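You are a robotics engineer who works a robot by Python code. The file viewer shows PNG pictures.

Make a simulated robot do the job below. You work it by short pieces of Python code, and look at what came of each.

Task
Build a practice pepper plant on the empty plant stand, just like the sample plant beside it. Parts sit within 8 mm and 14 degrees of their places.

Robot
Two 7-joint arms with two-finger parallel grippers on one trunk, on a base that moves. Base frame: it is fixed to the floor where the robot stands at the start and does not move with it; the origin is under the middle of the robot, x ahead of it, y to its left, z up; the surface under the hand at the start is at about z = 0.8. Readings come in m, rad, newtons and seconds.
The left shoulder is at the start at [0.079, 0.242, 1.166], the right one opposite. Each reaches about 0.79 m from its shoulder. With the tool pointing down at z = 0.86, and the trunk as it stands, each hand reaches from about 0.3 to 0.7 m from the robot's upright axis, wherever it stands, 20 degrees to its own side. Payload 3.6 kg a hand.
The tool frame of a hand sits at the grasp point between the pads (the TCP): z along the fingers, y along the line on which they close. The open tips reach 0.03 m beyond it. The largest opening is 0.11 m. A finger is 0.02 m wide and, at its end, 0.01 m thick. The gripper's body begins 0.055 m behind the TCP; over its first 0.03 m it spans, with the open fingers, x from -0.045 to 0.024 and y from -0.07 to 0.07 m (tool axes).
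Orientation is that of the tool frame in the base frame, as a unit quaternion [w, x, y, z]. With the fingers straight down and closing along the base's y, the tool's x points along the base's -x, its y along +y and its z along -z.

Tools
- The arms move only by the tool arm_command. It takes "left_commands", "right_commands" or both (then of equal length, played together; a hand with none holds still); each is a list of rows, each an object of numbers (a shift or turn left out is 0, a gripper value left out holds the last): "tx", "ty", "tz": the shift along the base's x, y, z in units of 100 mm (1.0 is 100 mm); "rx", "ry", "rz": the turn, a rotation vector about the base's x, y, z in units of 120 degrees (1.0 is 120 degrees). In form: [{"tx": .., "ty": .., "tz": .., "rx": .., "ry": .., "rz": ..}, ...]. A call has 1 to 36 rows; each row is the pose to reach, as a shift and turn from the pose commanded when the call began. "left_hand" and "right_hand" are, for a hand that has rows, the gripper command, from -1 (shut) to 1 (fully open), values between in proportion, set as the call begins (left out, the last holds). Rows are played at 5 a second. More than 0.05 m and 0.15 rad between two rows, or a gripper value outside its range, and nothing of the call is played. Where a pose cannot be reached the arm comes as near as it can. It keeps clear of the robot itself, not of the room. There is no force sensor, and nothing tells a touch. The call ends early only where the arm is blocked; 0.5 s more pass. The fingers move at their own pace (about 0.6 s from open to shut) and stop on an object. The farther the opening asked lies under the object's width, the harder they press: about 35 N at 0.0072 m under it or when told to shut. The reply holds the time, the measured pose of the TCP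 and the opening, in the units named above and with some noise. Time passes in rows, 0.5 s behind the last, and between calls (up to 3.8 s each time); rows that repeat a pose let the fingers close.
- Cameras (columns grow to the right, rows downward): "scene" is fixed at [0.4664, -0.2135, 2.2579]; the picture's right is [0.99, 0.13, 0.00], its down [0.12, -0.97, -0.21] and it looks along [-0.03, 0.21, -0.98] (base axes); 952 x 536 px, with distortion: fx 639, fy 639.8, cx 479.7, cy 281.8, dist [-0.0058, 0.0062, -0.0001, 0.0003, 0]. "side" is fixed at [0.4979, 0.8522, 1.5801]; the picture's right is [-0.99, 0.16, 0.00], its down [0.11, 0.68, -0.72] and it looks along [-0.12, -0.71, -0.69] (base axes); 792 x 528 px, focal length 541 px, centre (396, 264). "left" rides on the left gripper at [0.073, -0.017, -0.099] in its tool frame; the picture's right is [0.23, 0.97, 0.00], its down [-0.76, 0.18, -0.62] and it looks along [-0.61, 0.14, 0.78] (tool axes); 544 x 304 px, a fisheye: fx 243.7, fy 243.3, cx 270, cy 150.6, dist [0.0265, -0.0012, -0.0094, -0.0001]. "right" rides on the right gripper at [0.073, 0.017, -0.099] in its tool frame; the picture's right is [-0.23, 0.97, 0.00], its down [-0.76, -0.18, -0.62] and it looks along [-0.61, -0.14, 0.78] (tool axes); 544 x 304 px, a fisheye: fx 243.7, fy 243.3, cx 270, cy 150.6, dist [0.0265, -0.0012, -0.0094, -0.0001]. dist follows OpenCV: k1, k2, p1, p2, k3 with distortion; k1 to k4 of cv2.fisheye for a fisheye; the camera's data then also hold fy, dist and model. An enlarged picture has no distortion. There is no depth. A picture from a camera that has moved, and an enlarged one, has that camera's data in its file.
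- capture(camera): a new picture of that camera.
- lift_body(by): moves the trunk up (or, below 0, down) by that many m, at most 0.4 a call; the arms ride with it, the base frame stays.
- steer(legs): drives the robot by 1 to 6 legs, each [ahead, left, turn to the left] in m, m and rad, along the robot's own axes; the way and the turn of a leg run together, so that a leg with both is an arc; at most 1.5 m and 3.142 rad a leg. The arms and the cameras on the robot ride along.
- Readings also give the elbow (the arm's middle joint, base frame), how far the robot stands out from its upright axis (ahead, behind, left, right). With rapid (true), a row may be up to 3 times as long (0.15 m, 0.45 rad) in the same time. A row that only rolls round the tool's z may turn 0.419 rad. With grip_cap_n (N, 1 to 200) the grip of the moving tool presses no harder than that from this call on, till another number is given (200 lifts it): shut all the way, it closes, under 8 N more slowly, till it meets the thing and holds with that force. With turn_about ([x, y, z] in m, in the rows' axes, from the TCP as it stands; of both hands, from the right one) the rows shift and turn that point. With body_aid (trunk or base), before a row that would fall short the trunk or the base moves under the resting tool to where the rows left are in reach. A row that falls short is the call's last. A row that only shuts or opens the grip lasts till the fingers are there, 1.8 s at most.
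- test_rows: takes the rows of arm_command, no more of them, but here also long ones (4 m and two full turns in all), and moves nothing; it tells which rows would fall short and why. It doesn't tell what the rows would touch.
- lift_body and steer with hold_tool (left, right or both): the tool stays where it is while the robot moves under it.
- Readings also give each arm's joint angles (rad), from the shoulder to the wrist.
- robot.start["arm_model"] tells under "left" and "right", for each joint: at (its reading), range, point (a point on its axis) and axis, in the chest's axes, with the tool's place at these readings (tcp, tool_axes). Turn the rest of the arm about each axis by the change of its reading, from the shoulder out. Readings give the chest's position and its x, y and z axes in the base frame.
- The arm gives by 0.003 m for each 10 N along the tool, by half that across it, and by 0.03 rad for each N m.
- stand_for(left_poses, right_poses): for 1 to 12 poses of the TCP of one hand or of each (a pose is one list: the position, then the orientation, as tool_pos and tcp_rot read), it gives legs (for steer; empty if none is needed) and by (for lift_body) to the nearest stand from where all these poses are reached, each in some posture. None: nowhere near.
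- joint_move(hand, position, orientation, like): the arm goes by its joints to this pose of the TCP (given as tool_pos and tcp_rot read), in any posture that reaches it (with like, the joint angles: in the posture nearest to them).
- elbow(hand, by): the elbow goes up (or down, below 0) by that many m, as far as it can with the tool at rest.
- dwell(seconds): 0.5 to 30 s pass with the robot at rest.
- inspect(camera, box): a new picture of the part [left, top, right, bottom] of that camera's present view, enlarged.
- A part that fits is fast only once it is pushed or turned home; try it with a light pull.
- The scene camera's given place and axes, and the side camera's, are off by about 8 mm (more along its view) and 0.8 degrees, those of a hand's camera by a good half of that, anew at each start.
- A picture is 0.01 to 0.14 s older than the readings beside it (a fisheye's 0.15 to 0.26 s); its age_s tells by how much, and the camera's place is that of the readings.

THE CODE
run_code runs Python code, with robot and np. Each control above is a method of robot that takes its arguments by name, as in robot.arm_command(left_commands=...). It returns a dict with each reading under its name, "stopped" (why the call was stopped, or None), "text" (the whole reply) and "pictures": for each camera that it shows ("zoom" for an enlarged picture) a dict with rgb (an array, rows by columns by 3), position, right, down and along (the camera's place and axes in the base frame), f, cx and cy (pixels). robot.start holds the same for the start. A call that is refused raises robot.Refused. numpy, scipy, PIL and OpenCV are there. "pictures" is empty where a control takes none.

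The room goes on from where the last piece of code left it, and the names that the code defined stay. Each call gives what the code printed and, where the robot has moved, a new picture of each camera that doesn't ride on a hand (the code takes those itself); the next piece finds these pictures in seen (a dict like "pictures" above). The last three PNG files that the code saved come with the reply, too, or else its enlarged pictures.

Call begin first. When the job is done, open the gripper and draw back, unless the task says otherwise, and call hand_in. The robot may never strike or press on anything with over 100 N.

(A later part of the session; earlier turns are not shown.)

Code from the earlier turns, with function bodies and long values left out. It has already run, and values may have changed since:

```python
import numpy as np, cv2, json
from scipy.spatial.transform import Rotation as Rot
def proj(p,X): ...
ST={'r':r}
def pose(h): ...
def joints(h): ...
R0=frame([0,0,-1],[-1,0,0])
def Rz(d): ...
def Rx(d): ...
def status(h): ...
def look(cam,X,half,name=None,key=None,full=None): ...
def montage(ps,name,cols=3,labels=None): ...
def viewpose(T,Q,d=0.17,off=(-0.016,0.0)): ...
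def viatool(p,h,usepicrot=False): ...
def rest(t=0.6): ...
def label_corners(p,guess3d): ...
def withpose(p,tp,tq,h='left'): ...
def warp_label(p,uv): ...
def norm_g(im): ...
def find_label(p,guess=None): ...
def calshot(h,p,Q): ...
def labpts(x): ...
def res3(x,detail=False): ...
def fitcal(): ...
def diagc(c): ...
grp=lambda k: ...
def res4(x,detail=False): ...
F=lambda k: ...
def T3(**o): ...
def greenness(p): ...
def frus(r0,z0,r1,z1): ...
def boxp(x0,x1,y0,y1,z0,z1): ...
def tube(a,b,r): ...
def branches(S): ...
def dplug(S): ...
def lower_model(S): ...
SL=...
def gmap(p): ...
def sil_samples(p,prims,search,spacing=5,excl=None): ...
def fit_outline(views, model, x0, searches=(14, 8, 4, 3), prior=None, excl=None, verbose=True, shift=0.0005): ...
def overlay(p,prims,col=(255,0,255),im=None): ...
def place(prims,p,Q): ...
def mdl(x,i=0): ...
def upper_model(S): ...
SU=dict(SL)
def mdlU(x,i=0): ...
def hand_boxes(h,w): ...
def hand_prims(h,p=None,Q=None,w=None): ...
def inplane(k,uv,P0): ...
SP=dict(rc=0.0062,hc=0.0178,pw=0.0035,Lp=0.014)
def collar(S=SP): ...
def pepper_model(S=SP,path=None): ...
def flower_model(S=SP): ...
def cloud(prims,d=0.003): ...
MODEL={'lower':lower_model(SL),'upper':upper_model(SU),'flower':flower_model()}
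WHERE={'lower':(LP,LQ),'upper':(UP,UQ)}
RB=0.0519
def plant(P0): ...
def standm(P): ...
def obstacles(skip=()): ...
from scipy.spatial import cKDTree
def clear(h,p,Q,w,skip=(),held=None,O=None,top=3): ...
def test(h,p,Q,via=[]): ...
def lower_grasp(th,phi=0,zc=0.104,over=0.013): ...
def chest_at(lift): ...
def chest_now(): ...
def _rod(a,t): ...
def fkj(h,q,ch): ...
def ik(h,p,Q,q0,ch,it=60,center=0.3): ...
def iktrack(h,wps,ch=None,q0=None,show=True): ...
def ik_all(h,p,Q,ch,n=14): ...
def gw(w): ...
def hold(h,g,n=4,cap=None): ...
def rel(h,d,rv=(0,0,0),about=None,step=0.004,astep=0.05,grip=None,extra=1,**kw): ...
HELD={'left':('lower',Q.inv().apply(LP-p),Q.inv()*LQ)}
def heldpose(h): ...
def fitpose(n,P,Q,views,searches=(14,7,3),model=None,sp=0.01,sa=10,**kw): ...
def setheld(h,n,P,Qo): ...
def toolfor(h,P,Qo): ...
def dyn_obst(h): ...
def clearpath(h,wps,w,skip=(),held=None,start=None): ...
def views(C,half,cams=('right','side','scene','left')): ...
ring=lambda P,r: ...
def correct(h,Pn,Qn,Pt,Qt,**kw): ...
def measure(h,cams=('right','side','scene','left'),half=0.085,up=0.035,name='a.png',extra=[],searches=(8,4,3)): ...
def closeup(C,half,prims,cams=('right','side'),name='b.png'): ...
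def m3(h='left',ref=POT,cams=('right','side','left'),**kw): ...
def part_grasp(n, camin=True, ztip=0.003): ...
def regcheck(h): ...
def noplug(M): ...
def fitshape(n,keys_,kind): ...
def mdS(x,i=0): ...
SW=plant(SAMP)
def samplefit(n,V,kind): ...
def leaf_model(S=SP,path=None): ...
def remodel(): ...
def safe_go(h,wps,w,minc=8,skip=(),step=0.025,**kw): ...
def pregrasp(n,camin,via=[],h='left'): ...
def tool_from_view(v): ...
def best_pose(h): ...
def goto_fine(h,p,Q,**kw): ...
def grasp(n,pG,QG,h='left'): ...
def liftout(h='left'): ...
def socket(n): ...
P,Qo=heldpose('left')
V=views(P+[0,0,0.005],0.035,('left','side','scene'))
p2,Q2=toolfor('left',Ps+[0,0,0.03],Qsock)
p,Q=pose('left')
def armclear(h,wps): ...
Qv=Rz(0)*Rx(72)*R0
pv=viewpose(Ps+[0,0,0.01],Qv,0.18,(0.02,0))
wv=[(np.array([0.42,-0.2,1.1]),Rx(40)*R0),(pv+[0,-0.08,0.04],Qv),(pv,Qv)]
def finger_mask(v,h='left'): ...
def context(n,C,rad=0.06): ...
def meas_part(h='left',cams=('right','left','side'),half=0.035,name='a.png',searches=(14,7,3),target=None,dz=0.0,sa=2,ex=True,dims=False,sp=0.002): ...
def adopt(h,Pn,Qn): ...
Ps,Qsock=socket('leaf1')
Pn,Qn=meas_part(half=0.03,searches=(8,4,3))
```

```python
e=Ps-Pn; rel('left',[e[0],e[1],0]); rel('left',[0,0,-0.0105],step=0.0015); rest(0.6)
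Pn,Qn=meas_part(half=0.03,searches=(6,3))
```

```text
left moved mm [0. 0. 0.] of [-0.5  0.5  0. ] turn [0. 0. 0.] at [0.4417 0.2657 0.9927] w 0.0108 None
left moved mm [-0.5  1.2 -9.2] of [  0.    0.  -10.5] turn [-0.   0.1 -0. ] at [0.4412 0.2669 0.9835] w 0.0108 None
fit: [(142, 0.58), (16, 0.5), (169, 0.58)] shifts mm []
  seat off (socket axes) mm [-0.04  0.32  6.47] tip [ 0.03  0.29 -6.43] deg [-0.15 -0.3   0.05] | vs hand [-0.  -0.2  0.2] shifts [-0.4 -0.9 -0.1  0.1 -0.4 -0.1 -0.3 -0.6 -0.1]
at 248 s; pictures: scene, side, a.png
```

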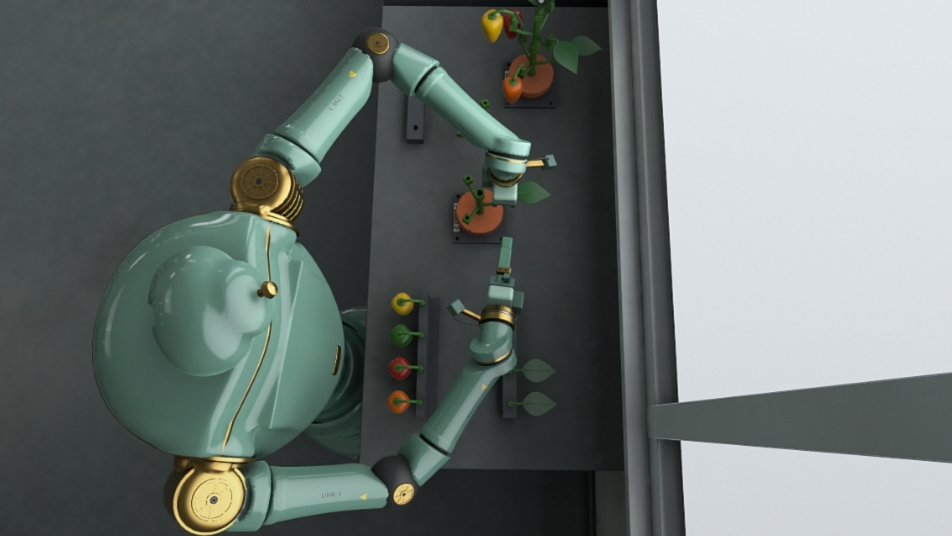

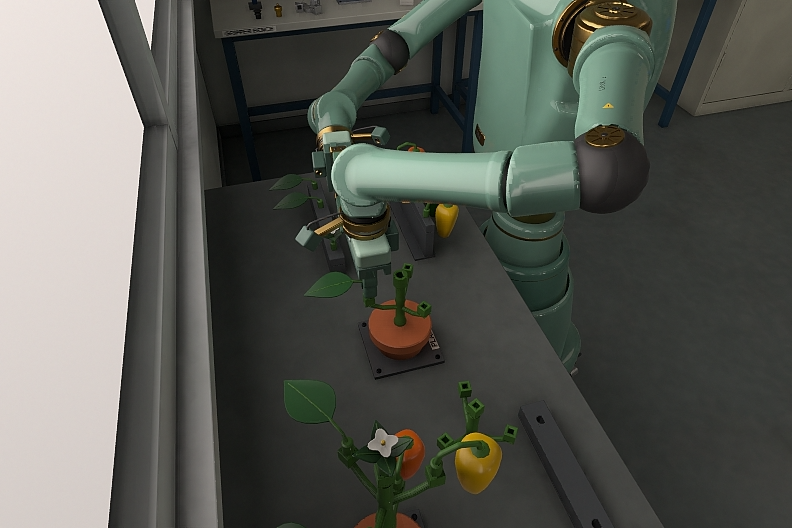

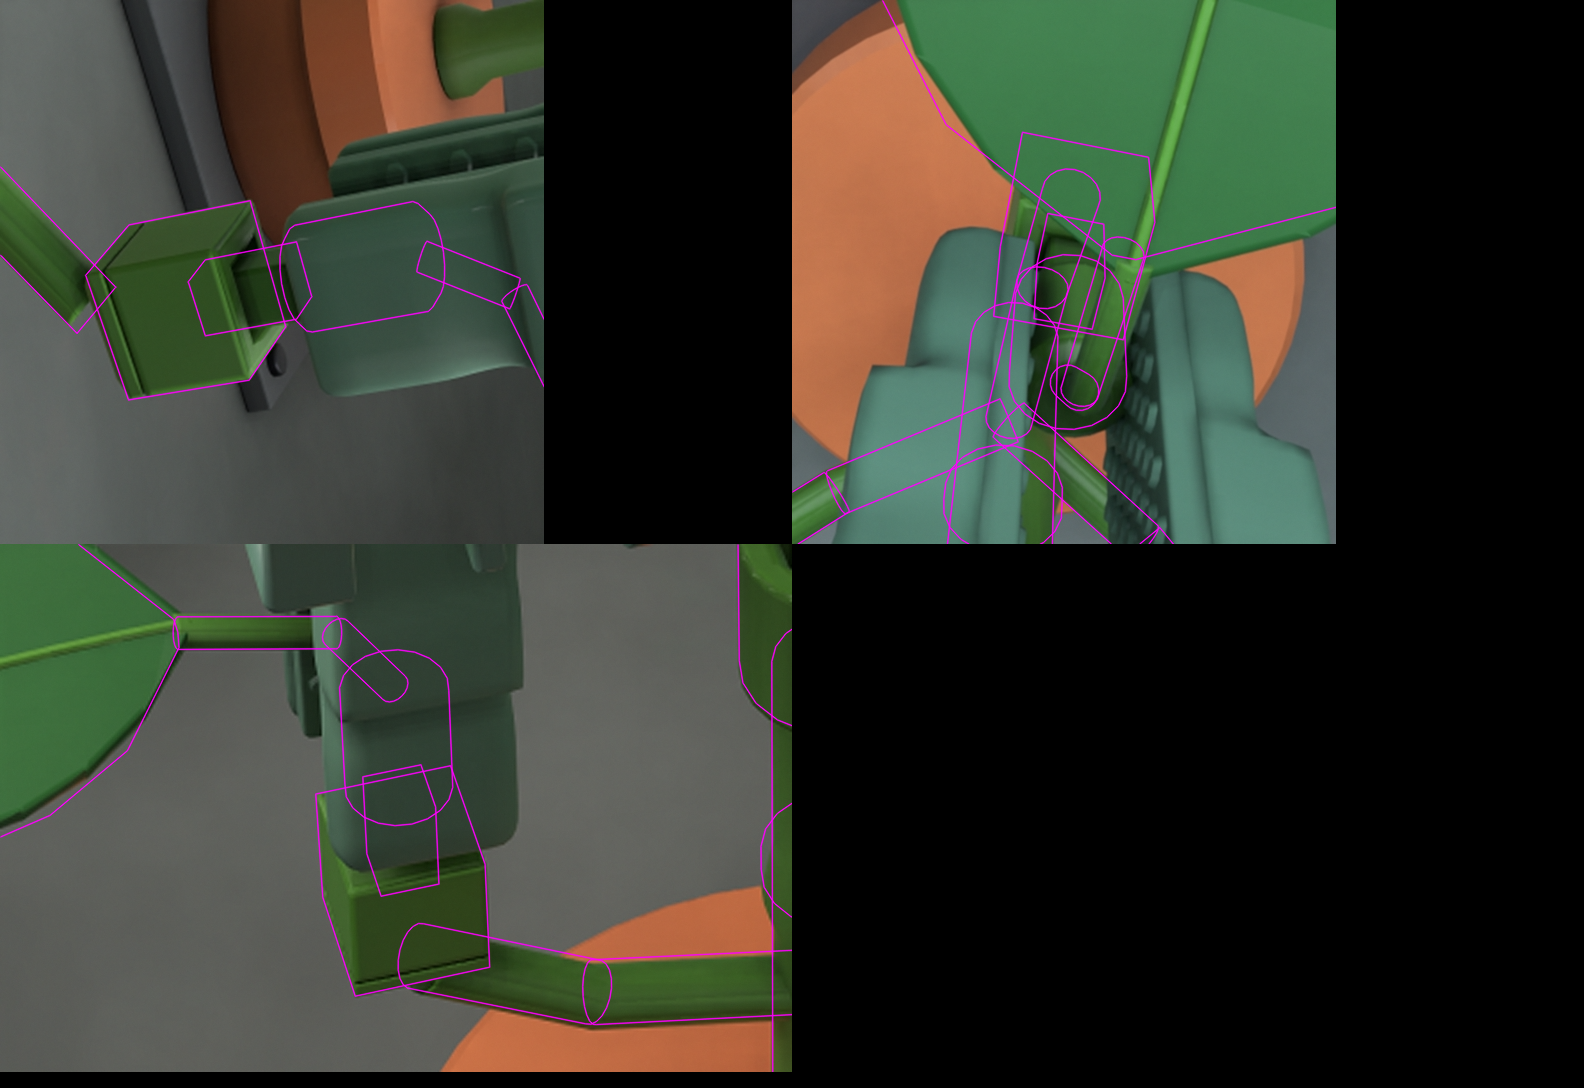

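```python
ims=[]
def snapshot(C,cam='right',half=0.025):
    ims.append(look(cam,C,half))
for d in (0.005,0.0015,0.0015,0.0015):
    rel('left',[0,0,-d],step=0.001); rest(0.5); Pn,Qn=meas_part(half=0.03,searches=(5,3),name=None); snapshot(Ps+[0,0,0.005])
montage(ims,'a.png',2)
```

```text
left moved mm [-0.7 -0.3 -5.8] of [ 0.  0. -5.] turn [ 0.  -0.1 -0.1] at [0.4405 0.2666 0.9776] w 0.0108 None
fit: [(137, 0.4), (25, 0.4), (141, 0.41)] shifts mm []
  seat off (socket axes) mm [-0.17  0.13  1.6 ] tip [ -0.12   0.09 -11.3 ] deg [-0.16 -0.21  0.1 ] | vs hand [0. 0. 0.] shifts [-0.4 -0.5 -0.4  0.2  0.6 -0.3 -0.3 -0.3 -0.6]
left moved mm [ 0.1  0.4 -1.3] of [ 0.   0.  -1.5] turn [0. 0. 0.] at [0.4406 0.267  0.9763] w 0.0108 None
fit: [(137, 0.41), (25, 0.53), (159, 0.46)] shifts mm []
  seat off (socket axes) mm [-1.08  0.54 -0.16] tip [ -0.97   0.5  -13.06] deg [-0.18 -0.49  0.14] | vs hand [-0.1  0.1  0.3] shifts [-0.4 -0.5 -0.5 -0.1  0.7 -0.1 -0.3 -0.3 -0.5]
left moved mm [ 0.3 -0.4 -2. ] of [ 0.   0.  -1.5] turn [-0.   0.1  0.2] at [0.4409 0.2665 0.9744] w 0.0108 None
fit: [(141, 0.39), (25, 0.24), (140, 0.73)] shifts mm []
  seat off (socket axes) mm [-0.12  0.48 -1.55] tip [ -0.02   0.43 -14.45] deg [-0.25 -0.46  0.29] | vs hand [-0.2  0.2  0.5] shifts [-0.3 -0.4 -0.5  0.6  0.4 -0.6 -0.2 -0.3 -0. ]
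left moved mm [ 0.  -0.2 -0.1] of [ 0.   0.  -1.5] turn [ 0.1  0.  -0. ] at [0.4409 0.2663 0.9743] w 0.0108 None
fit: [(140, 0.35), (27, 0.47), (162, 0.91)] shifts mm []
  seat off (socket axes) mm [-0.1   0.37 -1.64] tip [  0.01   0.36 -14.54] deg [-0.09 -0.52  0.36] | vs hand [-0.2  0.2  0.5] shifts [-0.4 -0.4 -0.5  0.6  0.4 -0.6 -0.2 -0.3 -0.1]
at 254 s; pictures: scene, side, a.png
```

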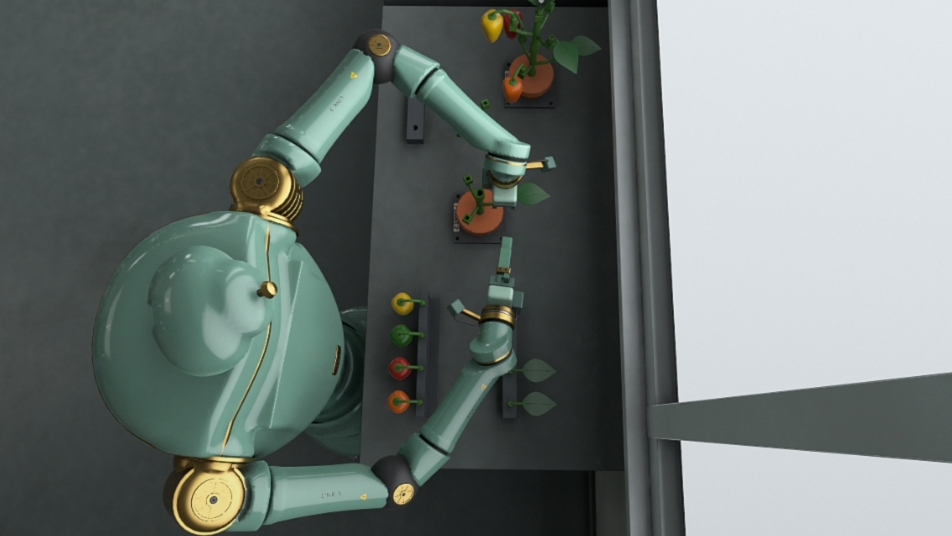

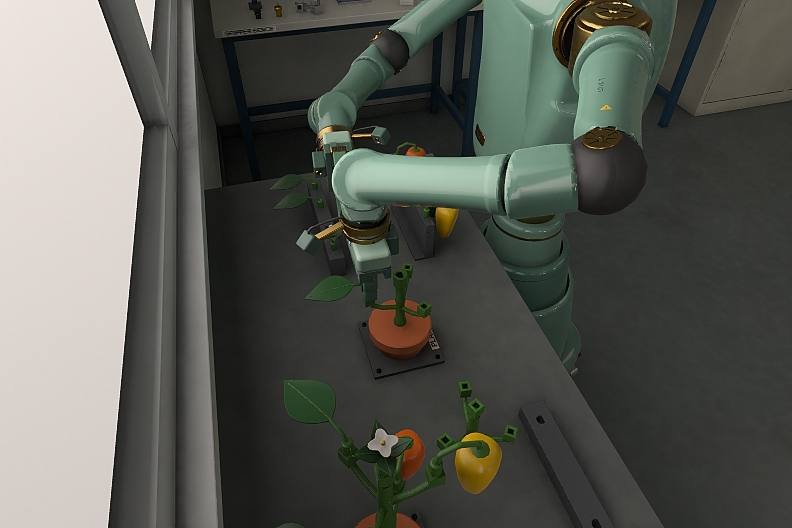

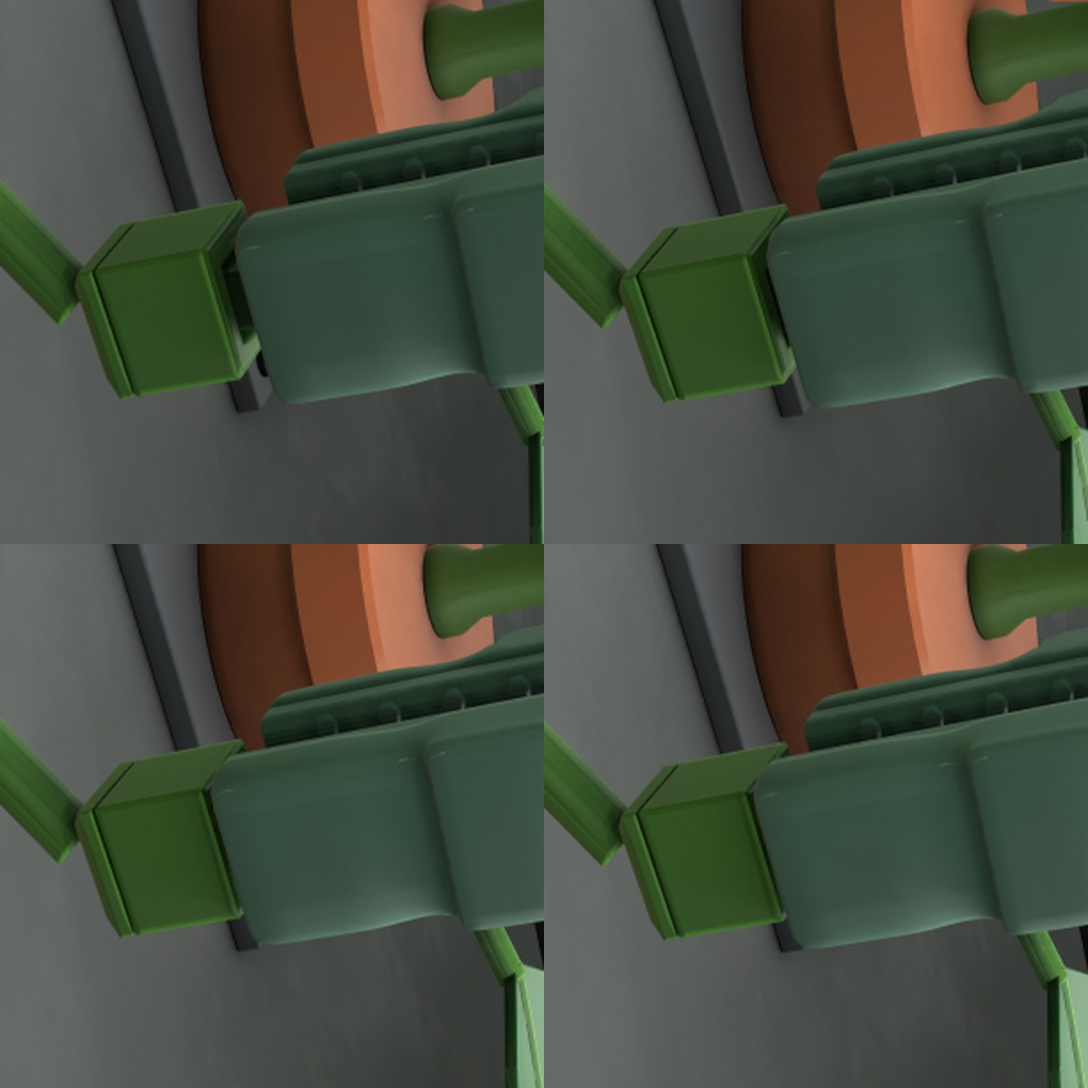

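```python
SP['Lp']=0.0143; remodel(); HELD['left']=(HELD['left'][0],HELD['left'][1]-[0,0,0.0015],HELD['left'][2])
def press_test(h='left',over=0.0015,more=0.0025,pull=0.0025,C=None,cam='right',half=0.025):
    global ims; ims=[]; snapshot(C,cam,half)
    rel(h,[0,0,-more],step=0.001); rest(0.5); snapshot(C,cam,half); z0=pose(h)[0][2]
    rel(h,[0,0,more+over],step=0.001); rel(h,[0,0,pull],step=0.001); rest(0.5); snapshot(C,cam,half); z1=pose(h)[0][2]
    rel(h,[0,0,-pull],step=0.001); rest(0.5); snapshot(C,cam,half); print('rise under pull mm',round((z1-z0)*1000,2))
    montage(ims,'a.png',2,labels=['before','pressed','pulled','neutral'])
press_test(C=Ps+[0,0,0.005])
```

```text
left moved mm [ 0.   0.  -0.1] of [ 0.   0.  -2.5] turn [ 0.  -0.1  0. ] at [0.4409 0.2663 0.9742] w 0.0108 None
left moved mm [0.1 0.1 0.6] of [0. 0. 4.] turn [ 0.2  0.1 -0.2] at [0.441  0.2664 0.9748] w 0.0108 None
left moved mm [-0.5 -0.4  3.1] of [0.  0.  2.5] turn [0. 0. 0.] at [0.4405 0.266  0.9779] w 0.0108 None
left moved mm [ 0.6 -0.8 -2.8] of [ 0.   0.  -2.5] turn [0. 0. 0.] at [0.4411 0.2652 0.9751] w 0.0108 None
rise under pull mm 3.7
at 260 s; pictures: scene, side, a.png
```

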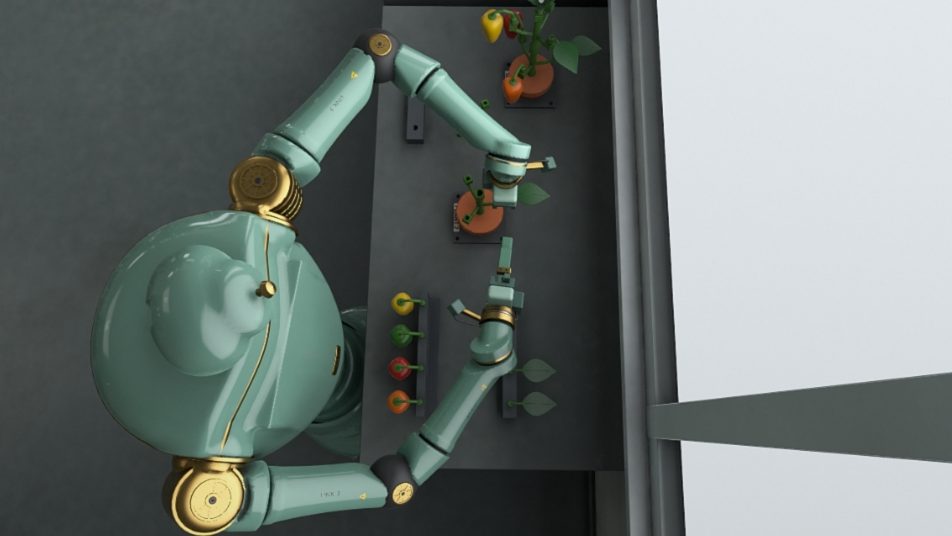

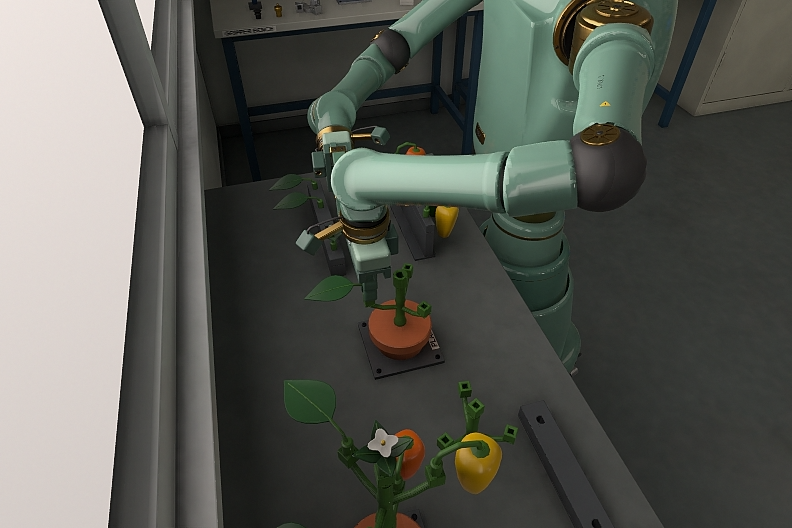

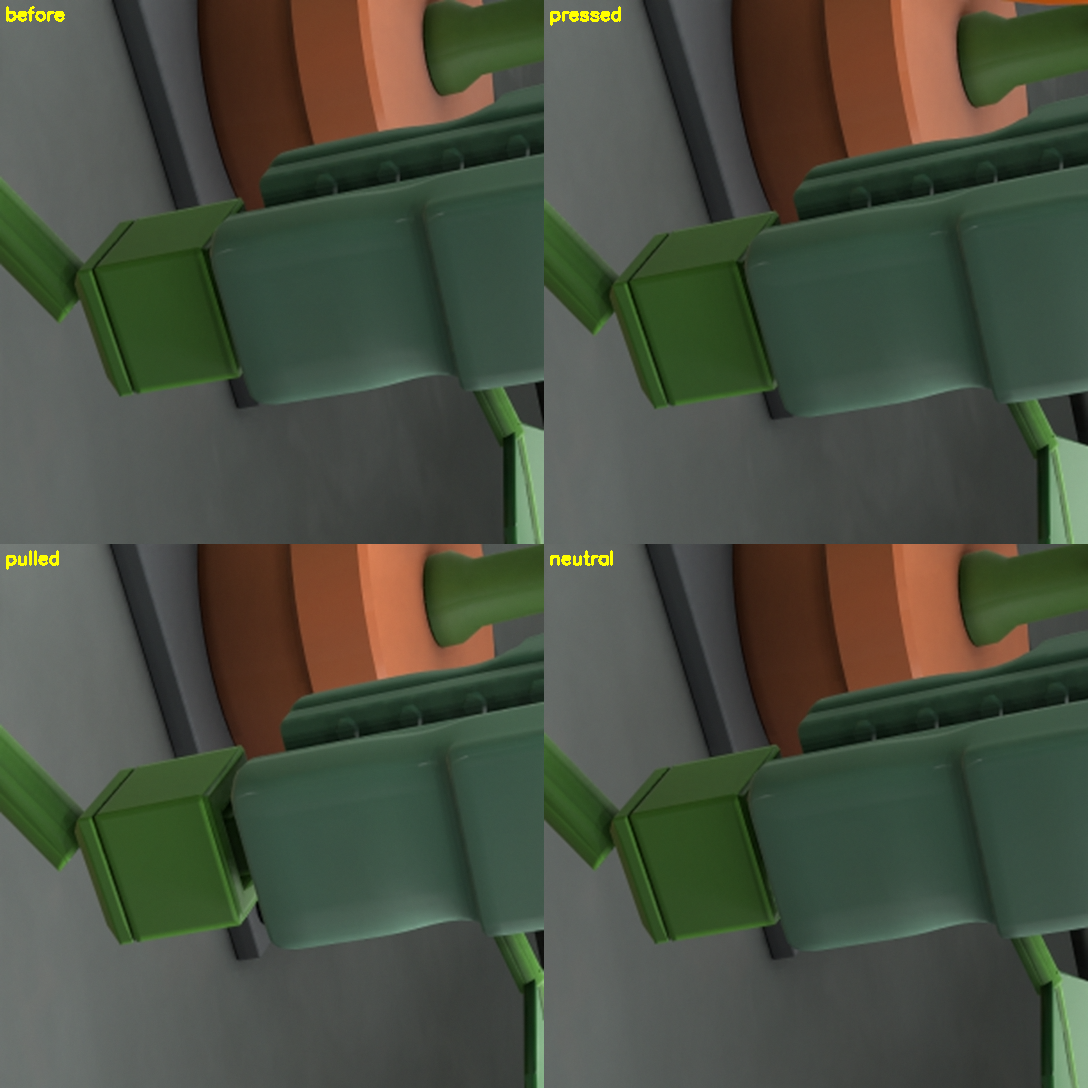

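```python
ims=[]; C=Ps+[0,0,0.005]; lab=[]
for d in (-0.004,-0.0015,-0.0015):
    rel('left',[0,0,d],step=0.001); rest(0.5); snapshot(C); lab.append('push')
rel('left',[0,0,0.0063],step=0.001); rest(0.5); snapshot(C); lab.append('neutral')
for d in (0.001,0.001):
    rel('left',[0,0,d],step=0.001); rest(0.5); snapshot(C); lab.append('pull')
montage(ims,'a.png',3,labels=lab)
```

```text
left moved mm [-0.1 -0.1 -0.4] of [ 0.  0. -4.] turn [ 0.  -0.1  0.1] at [0.441  0.2651 0.9747] w 0.0108 None
left moved mm [0. 0. 0.] of [ 0.   0.  -1.5] turn [0. 0. 0.] at [0.441  0.2651 0.9747] w 0.0108 None
left moved mm [ 0.  -0.1  0. ] of [ 0.   0.  -1.5] turn [0. 0. 0.] at [0.4411 0.265  0.9747] w 0.0108 None
left moved mm [0.  0.2 0.1] of [0.  0.  6.3] turn [-0.   0.2 -0.2] at [0.4411 0.2652 0.9748] w 0.0108 None
left moved mm [0.  0.  0.4] of [0. 0. 1.] turn [0. 0. 0.] at [0.4411 0.2652 0.9752] w 0.0108 None
left moved mm [0.  0.  0.3] of [0. 0. 1.] turn [0. 0. 0.] at [0.4409 0.2663 0.9764] w 0.0108 None
at 268 s; pictures: scene, side, a.png
```

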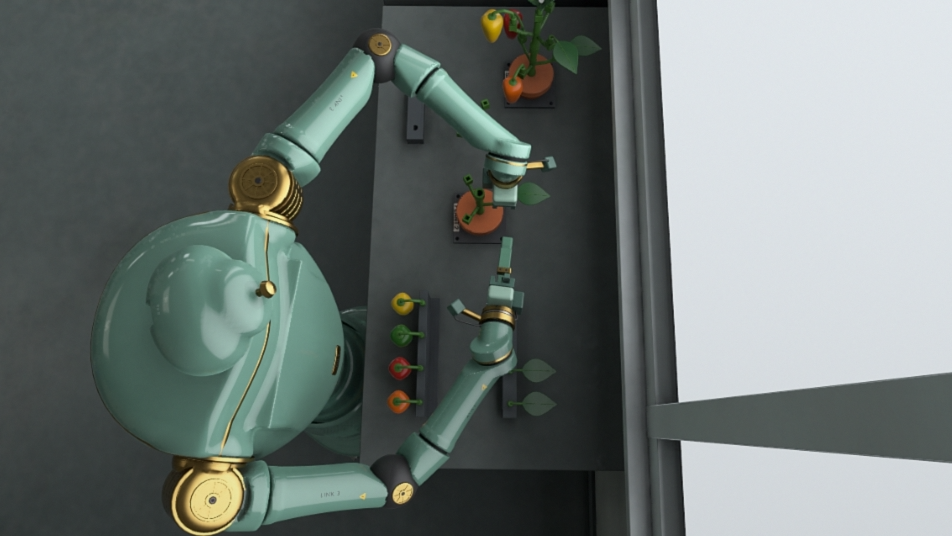

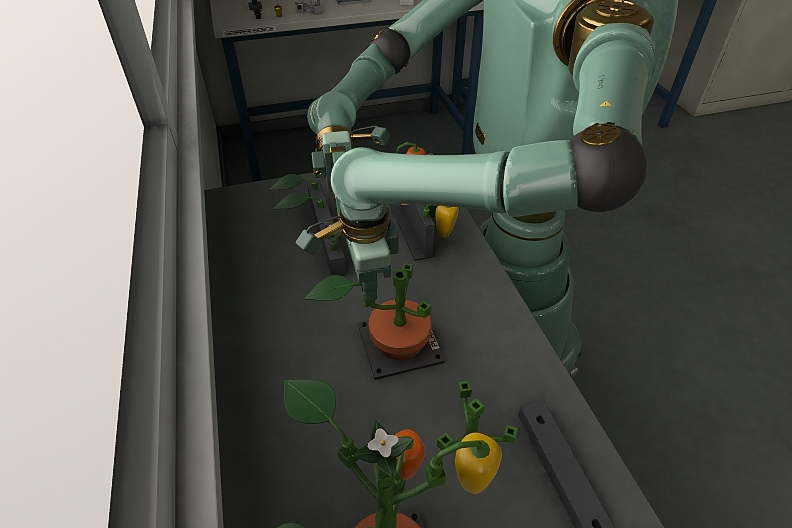

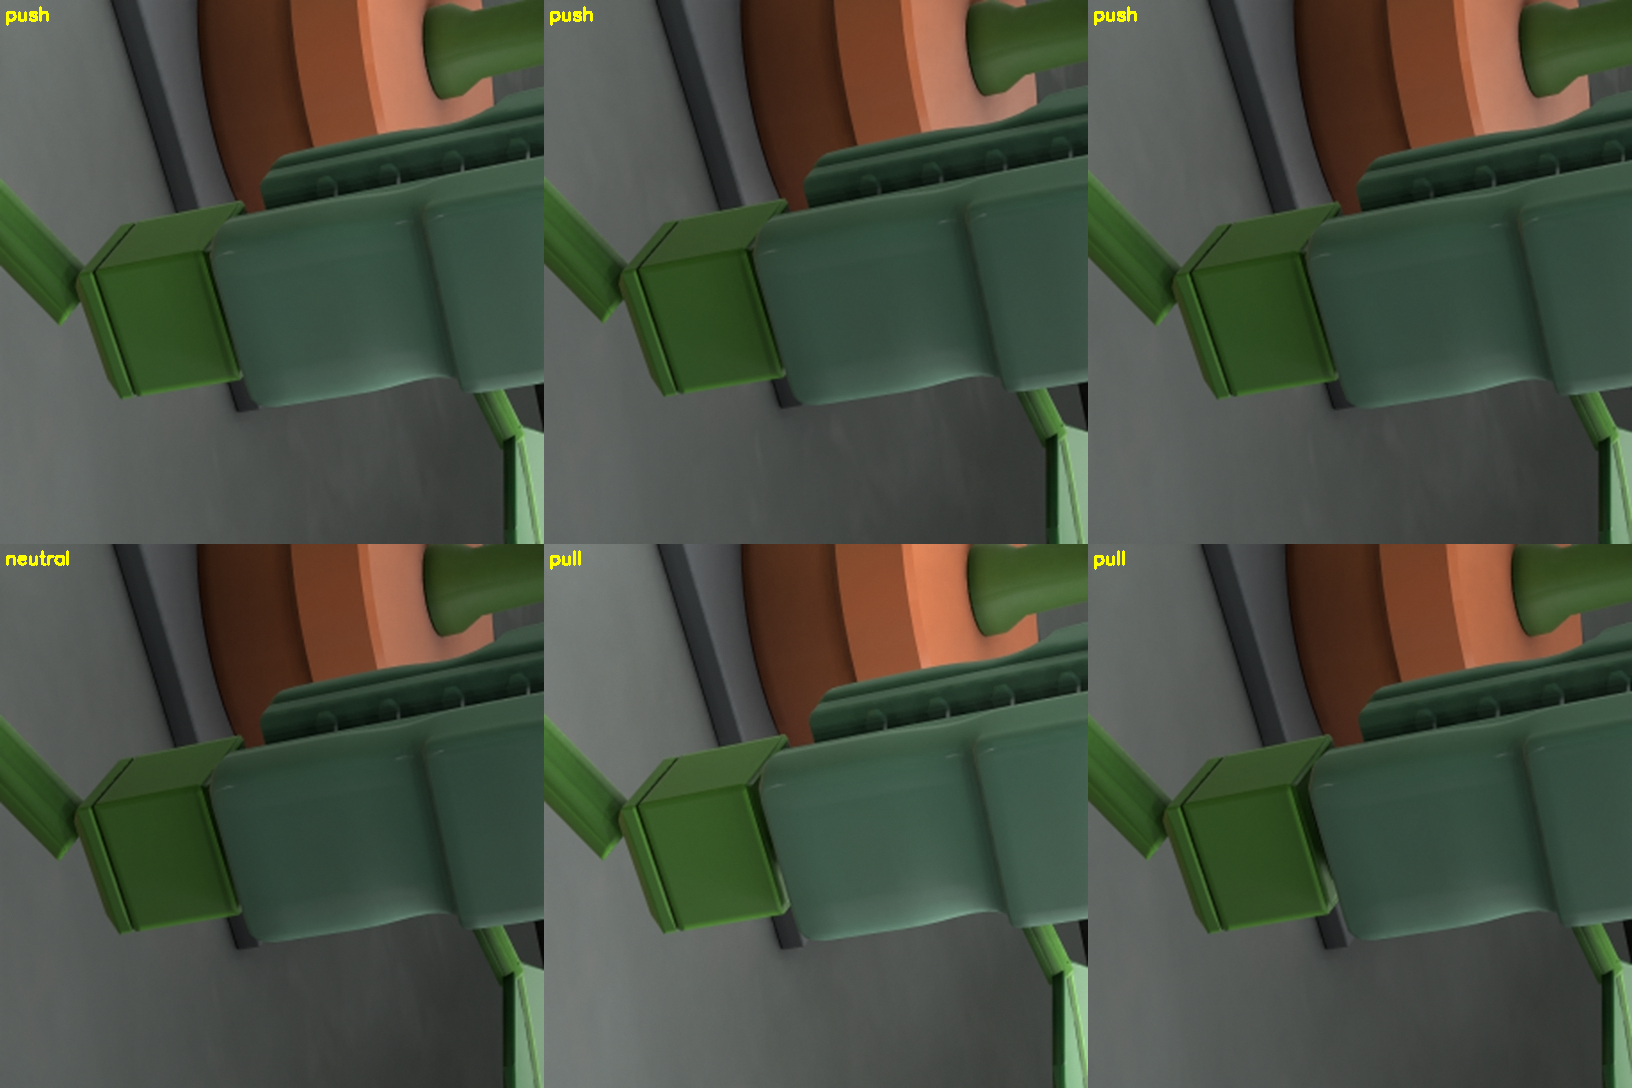

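```python
rel('left',[0,0,-0.0025],step=0.001); hold('left',gw(0.034),4); rel('left',[0,0,0.025],step=0.004); rest(0.6)
V=views(Ps+[0.005,0,0.008],0.022,('right','side','left')); V.append(F(look('side',SW['leaf3'][0]+[0,0,0.008],0.022)))
montage(V,'a.png',2)
montage([overlay(v,place(MODEL['leaf1'],Ps,Qsock)+context('leaf1',Ps)) for v in V[:3]],'b.png',2)
```

```text
left moved mm [ 0.   0.1 -2.9] of [ 0.   0.  -2.5] turn [0. 0. 0.] at [0.4409 0.2664 0.9737] w 0.0108 None
left width 0.0341 pos [0.4414, 0.2672, 0.9741] None
left moved mm [-0.6  0.7 23.9] of [ 0.  0. 25.] turn [0. 0. 0.] at [0.4408 0.2679 0.998 ] w 0.0341 None
at 272 s; pictures: scene, side, a.png, b.png
```

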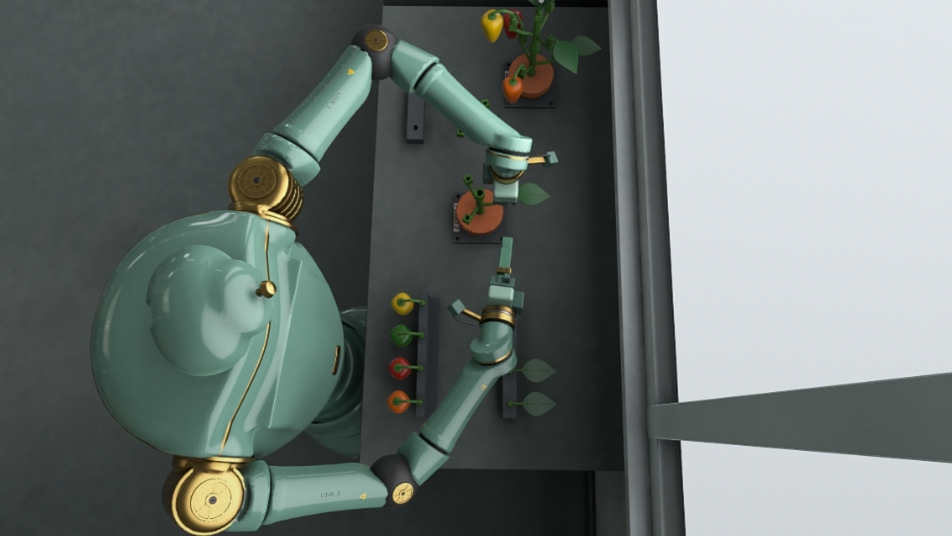

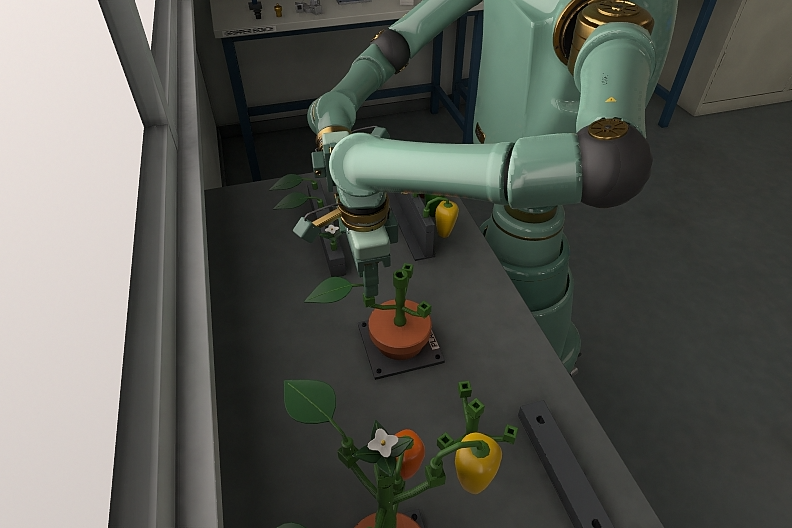

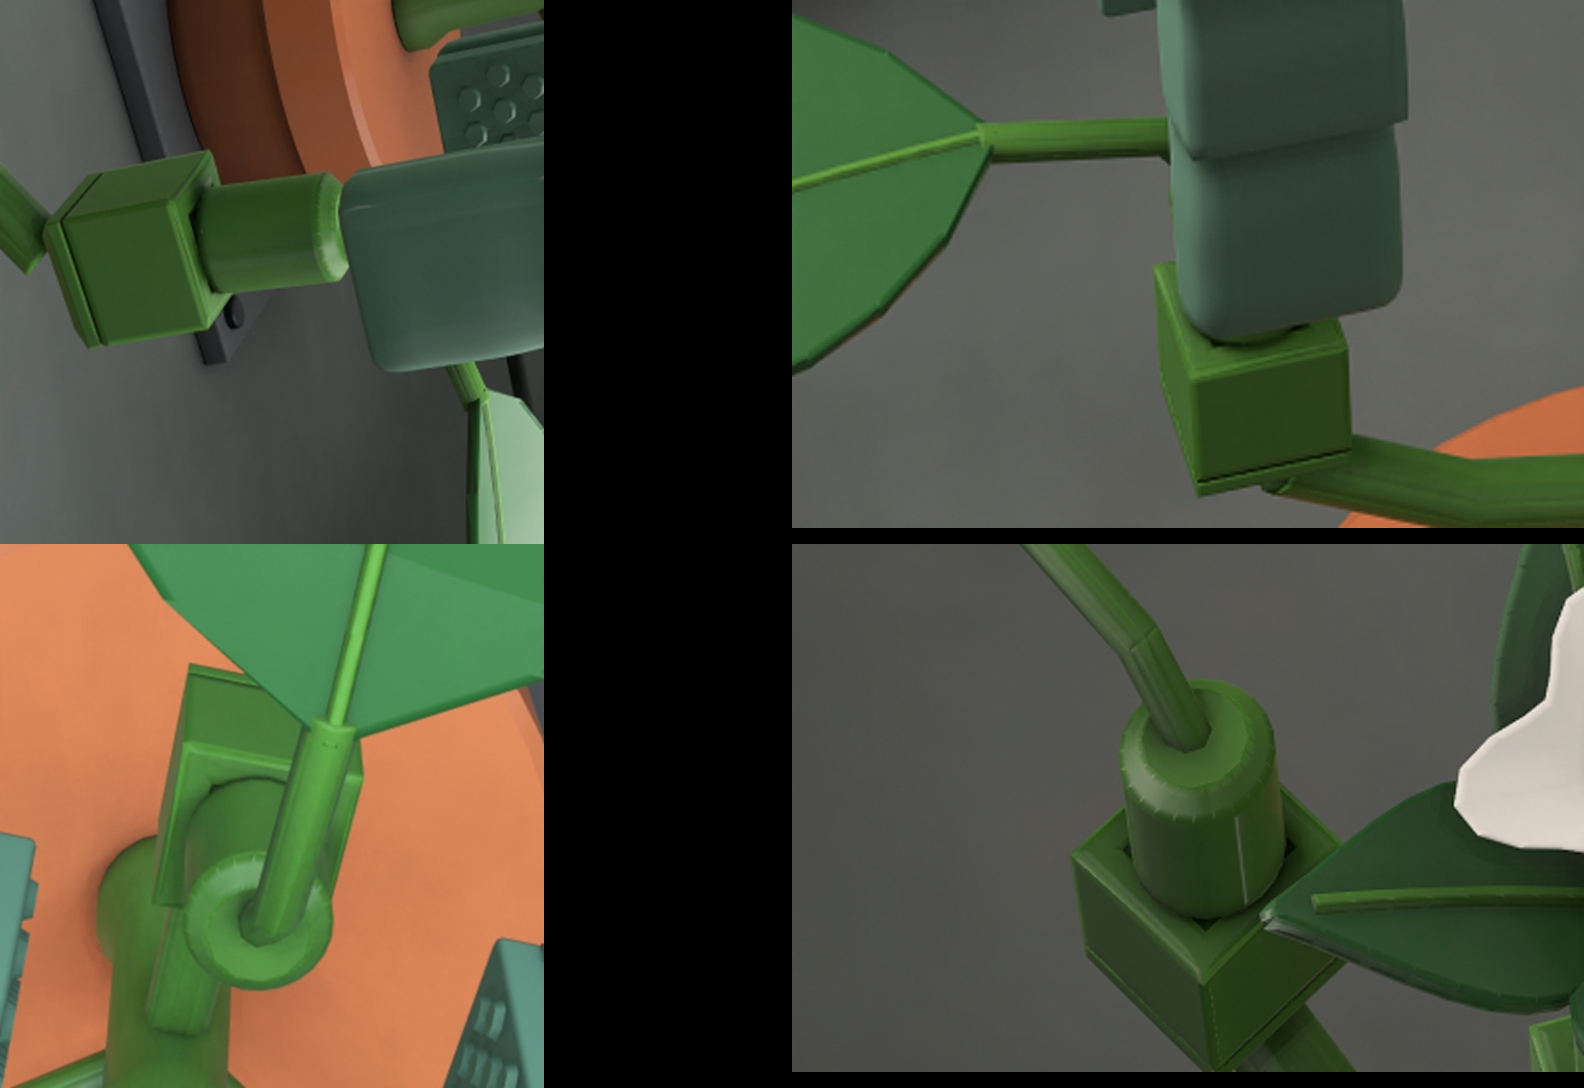

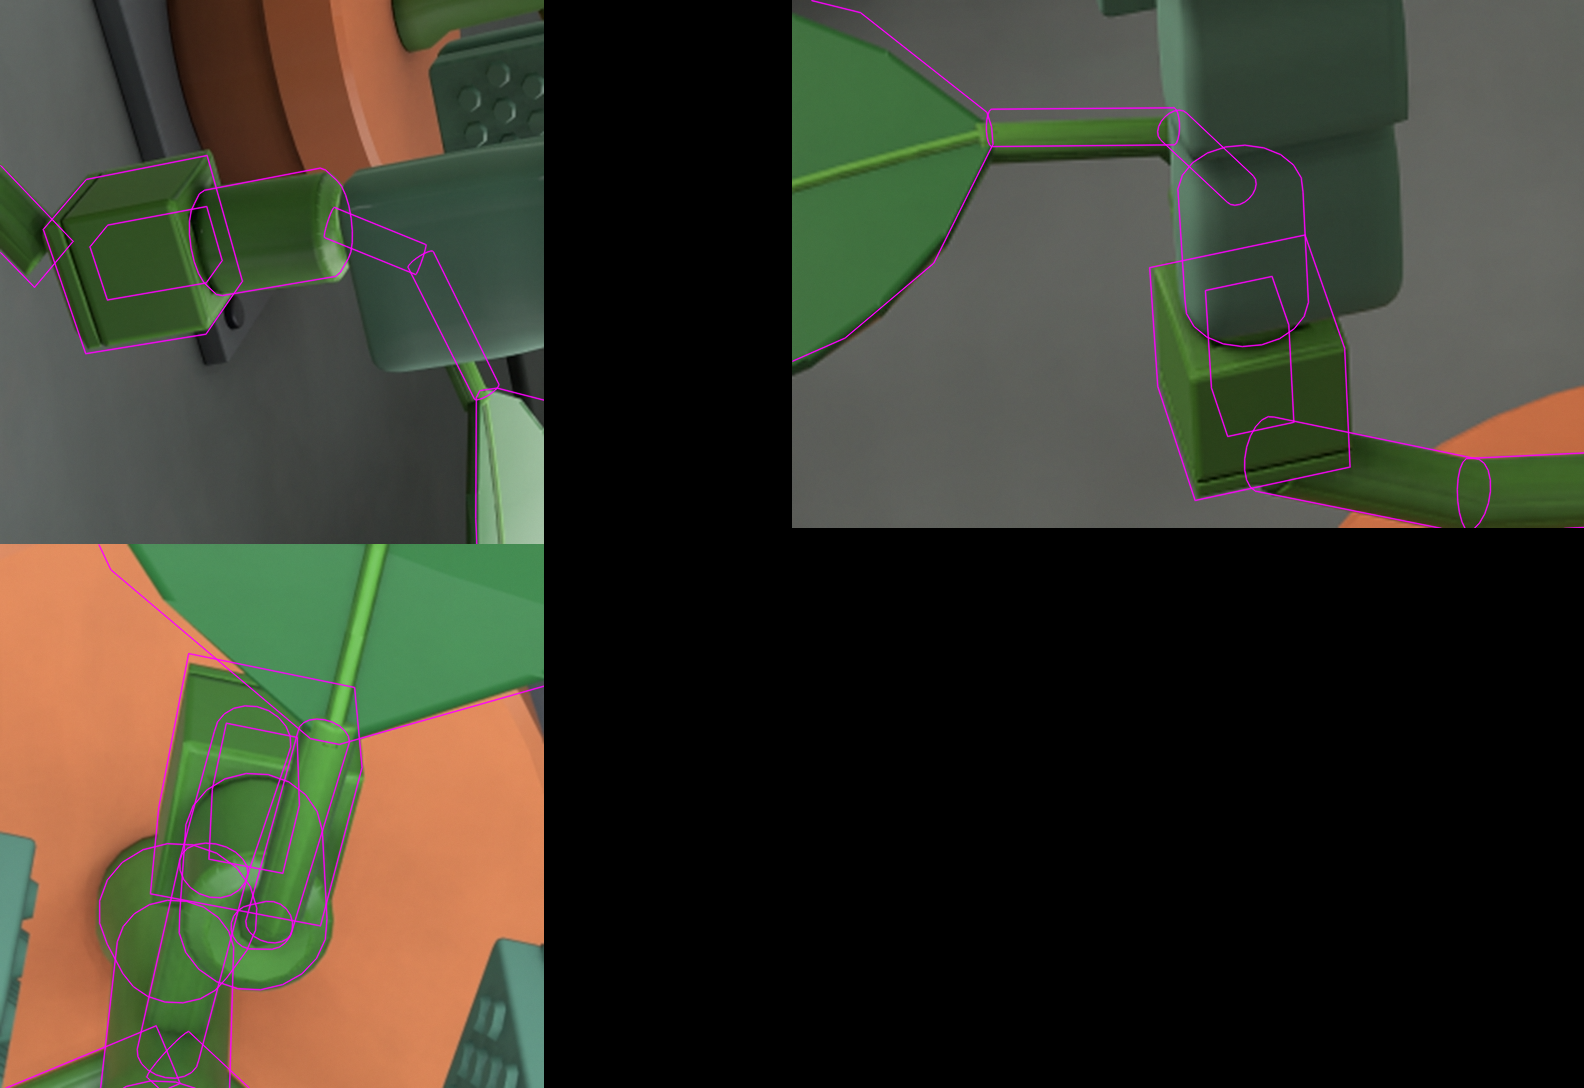

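```python
rel('left',[0,0,0.04],step=0.008); rest(0.7); HELD['left']=None
def seatfit(n,V,Ps,Qsock,ctx,name=None,M=None):
    M=M or noplug(MODEL[n]); nv=len(V)
    def md(x,i): return [(v+x[6+3*i:9+3*i],w) for v,w in place(M,Ps+x[:3],Rot.from_rotvec(x[3:6]*20)*Qsock)+ctx]
    x,V=fit_outline(V,md,np.zeros(6+3*nv),searches=(8,4,3),shift=0,prior=lambda x:np.r_[x[:3]/0.002,x[3:6]*20/0.1,x[6:]/0.0007])
    print(n,'seat off mm',np.round(Qsock.inv().apply(x[:3])*1000,2),'deg',np.round(np.degrees(Qsock.inv().apply(x[3:6]*20)),2),'shifts',np.round(x[6:]*1000,1))
    if name: montage([overlay(v,md(x,i)) for i,v in enumerate(V)],name,2)
    return Ps+x[:3],Rot.from_rotvec(x[3:6]*20)*Qsock
cube=lambda P,Q: place([(boxp(-.008,.008,-.008,.008,-.0175,0),1)],P,Q)
V=views(Ps+[0.005,0,0.008],0.026,('right','side','left'))
Pl,Ql=seatfit('leaf1',V,Ps,Qsock,cube(Ps,Qsock),'a.png')
P_,Q_=SW['leaf3']; P_=P_+[0,0,0.0008]
_=seatfit('leaf3',[F('S0b'),F(look('side',P_+[0,0,0.008],0.026)),F(look('scene',P_+[0,0,0.008],0.04))],P_,Q_,cube(P_,Q_),'b.png')
```

```text
left moved mm [ 0.7 -0.7 41.6] of [ 0.  0. 40.] turn [0. 0. 0.] at [0.4415 0.2672 1.0394] w 0.0341 None
fit: [(239, 0.5), (147, 0.3), (28, 0.05)] shifts mm []
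leaf1 seat off mm [ 0.45  0.58 -0.01] deg [ 2.44  2.3  -3.91] shifts [-0.6 -0.4  0.5 -0.3 -0.9 -0.6 -0.1 -1.3  0.4]
fit: [(49, 0.56), (207, 0.39), (109, 0.28)] shifts mm []
leaf3 seat off mm [-0.69  0.16 -0.25] deg [0.27 2.48 0.35] shifts [ 0.2 -0.3 -0.7 -1.1 -0.8 -2.  -0.1 -0.2 -0.2]
at 274 s; pictures: scene, side, a.png, b.png
```

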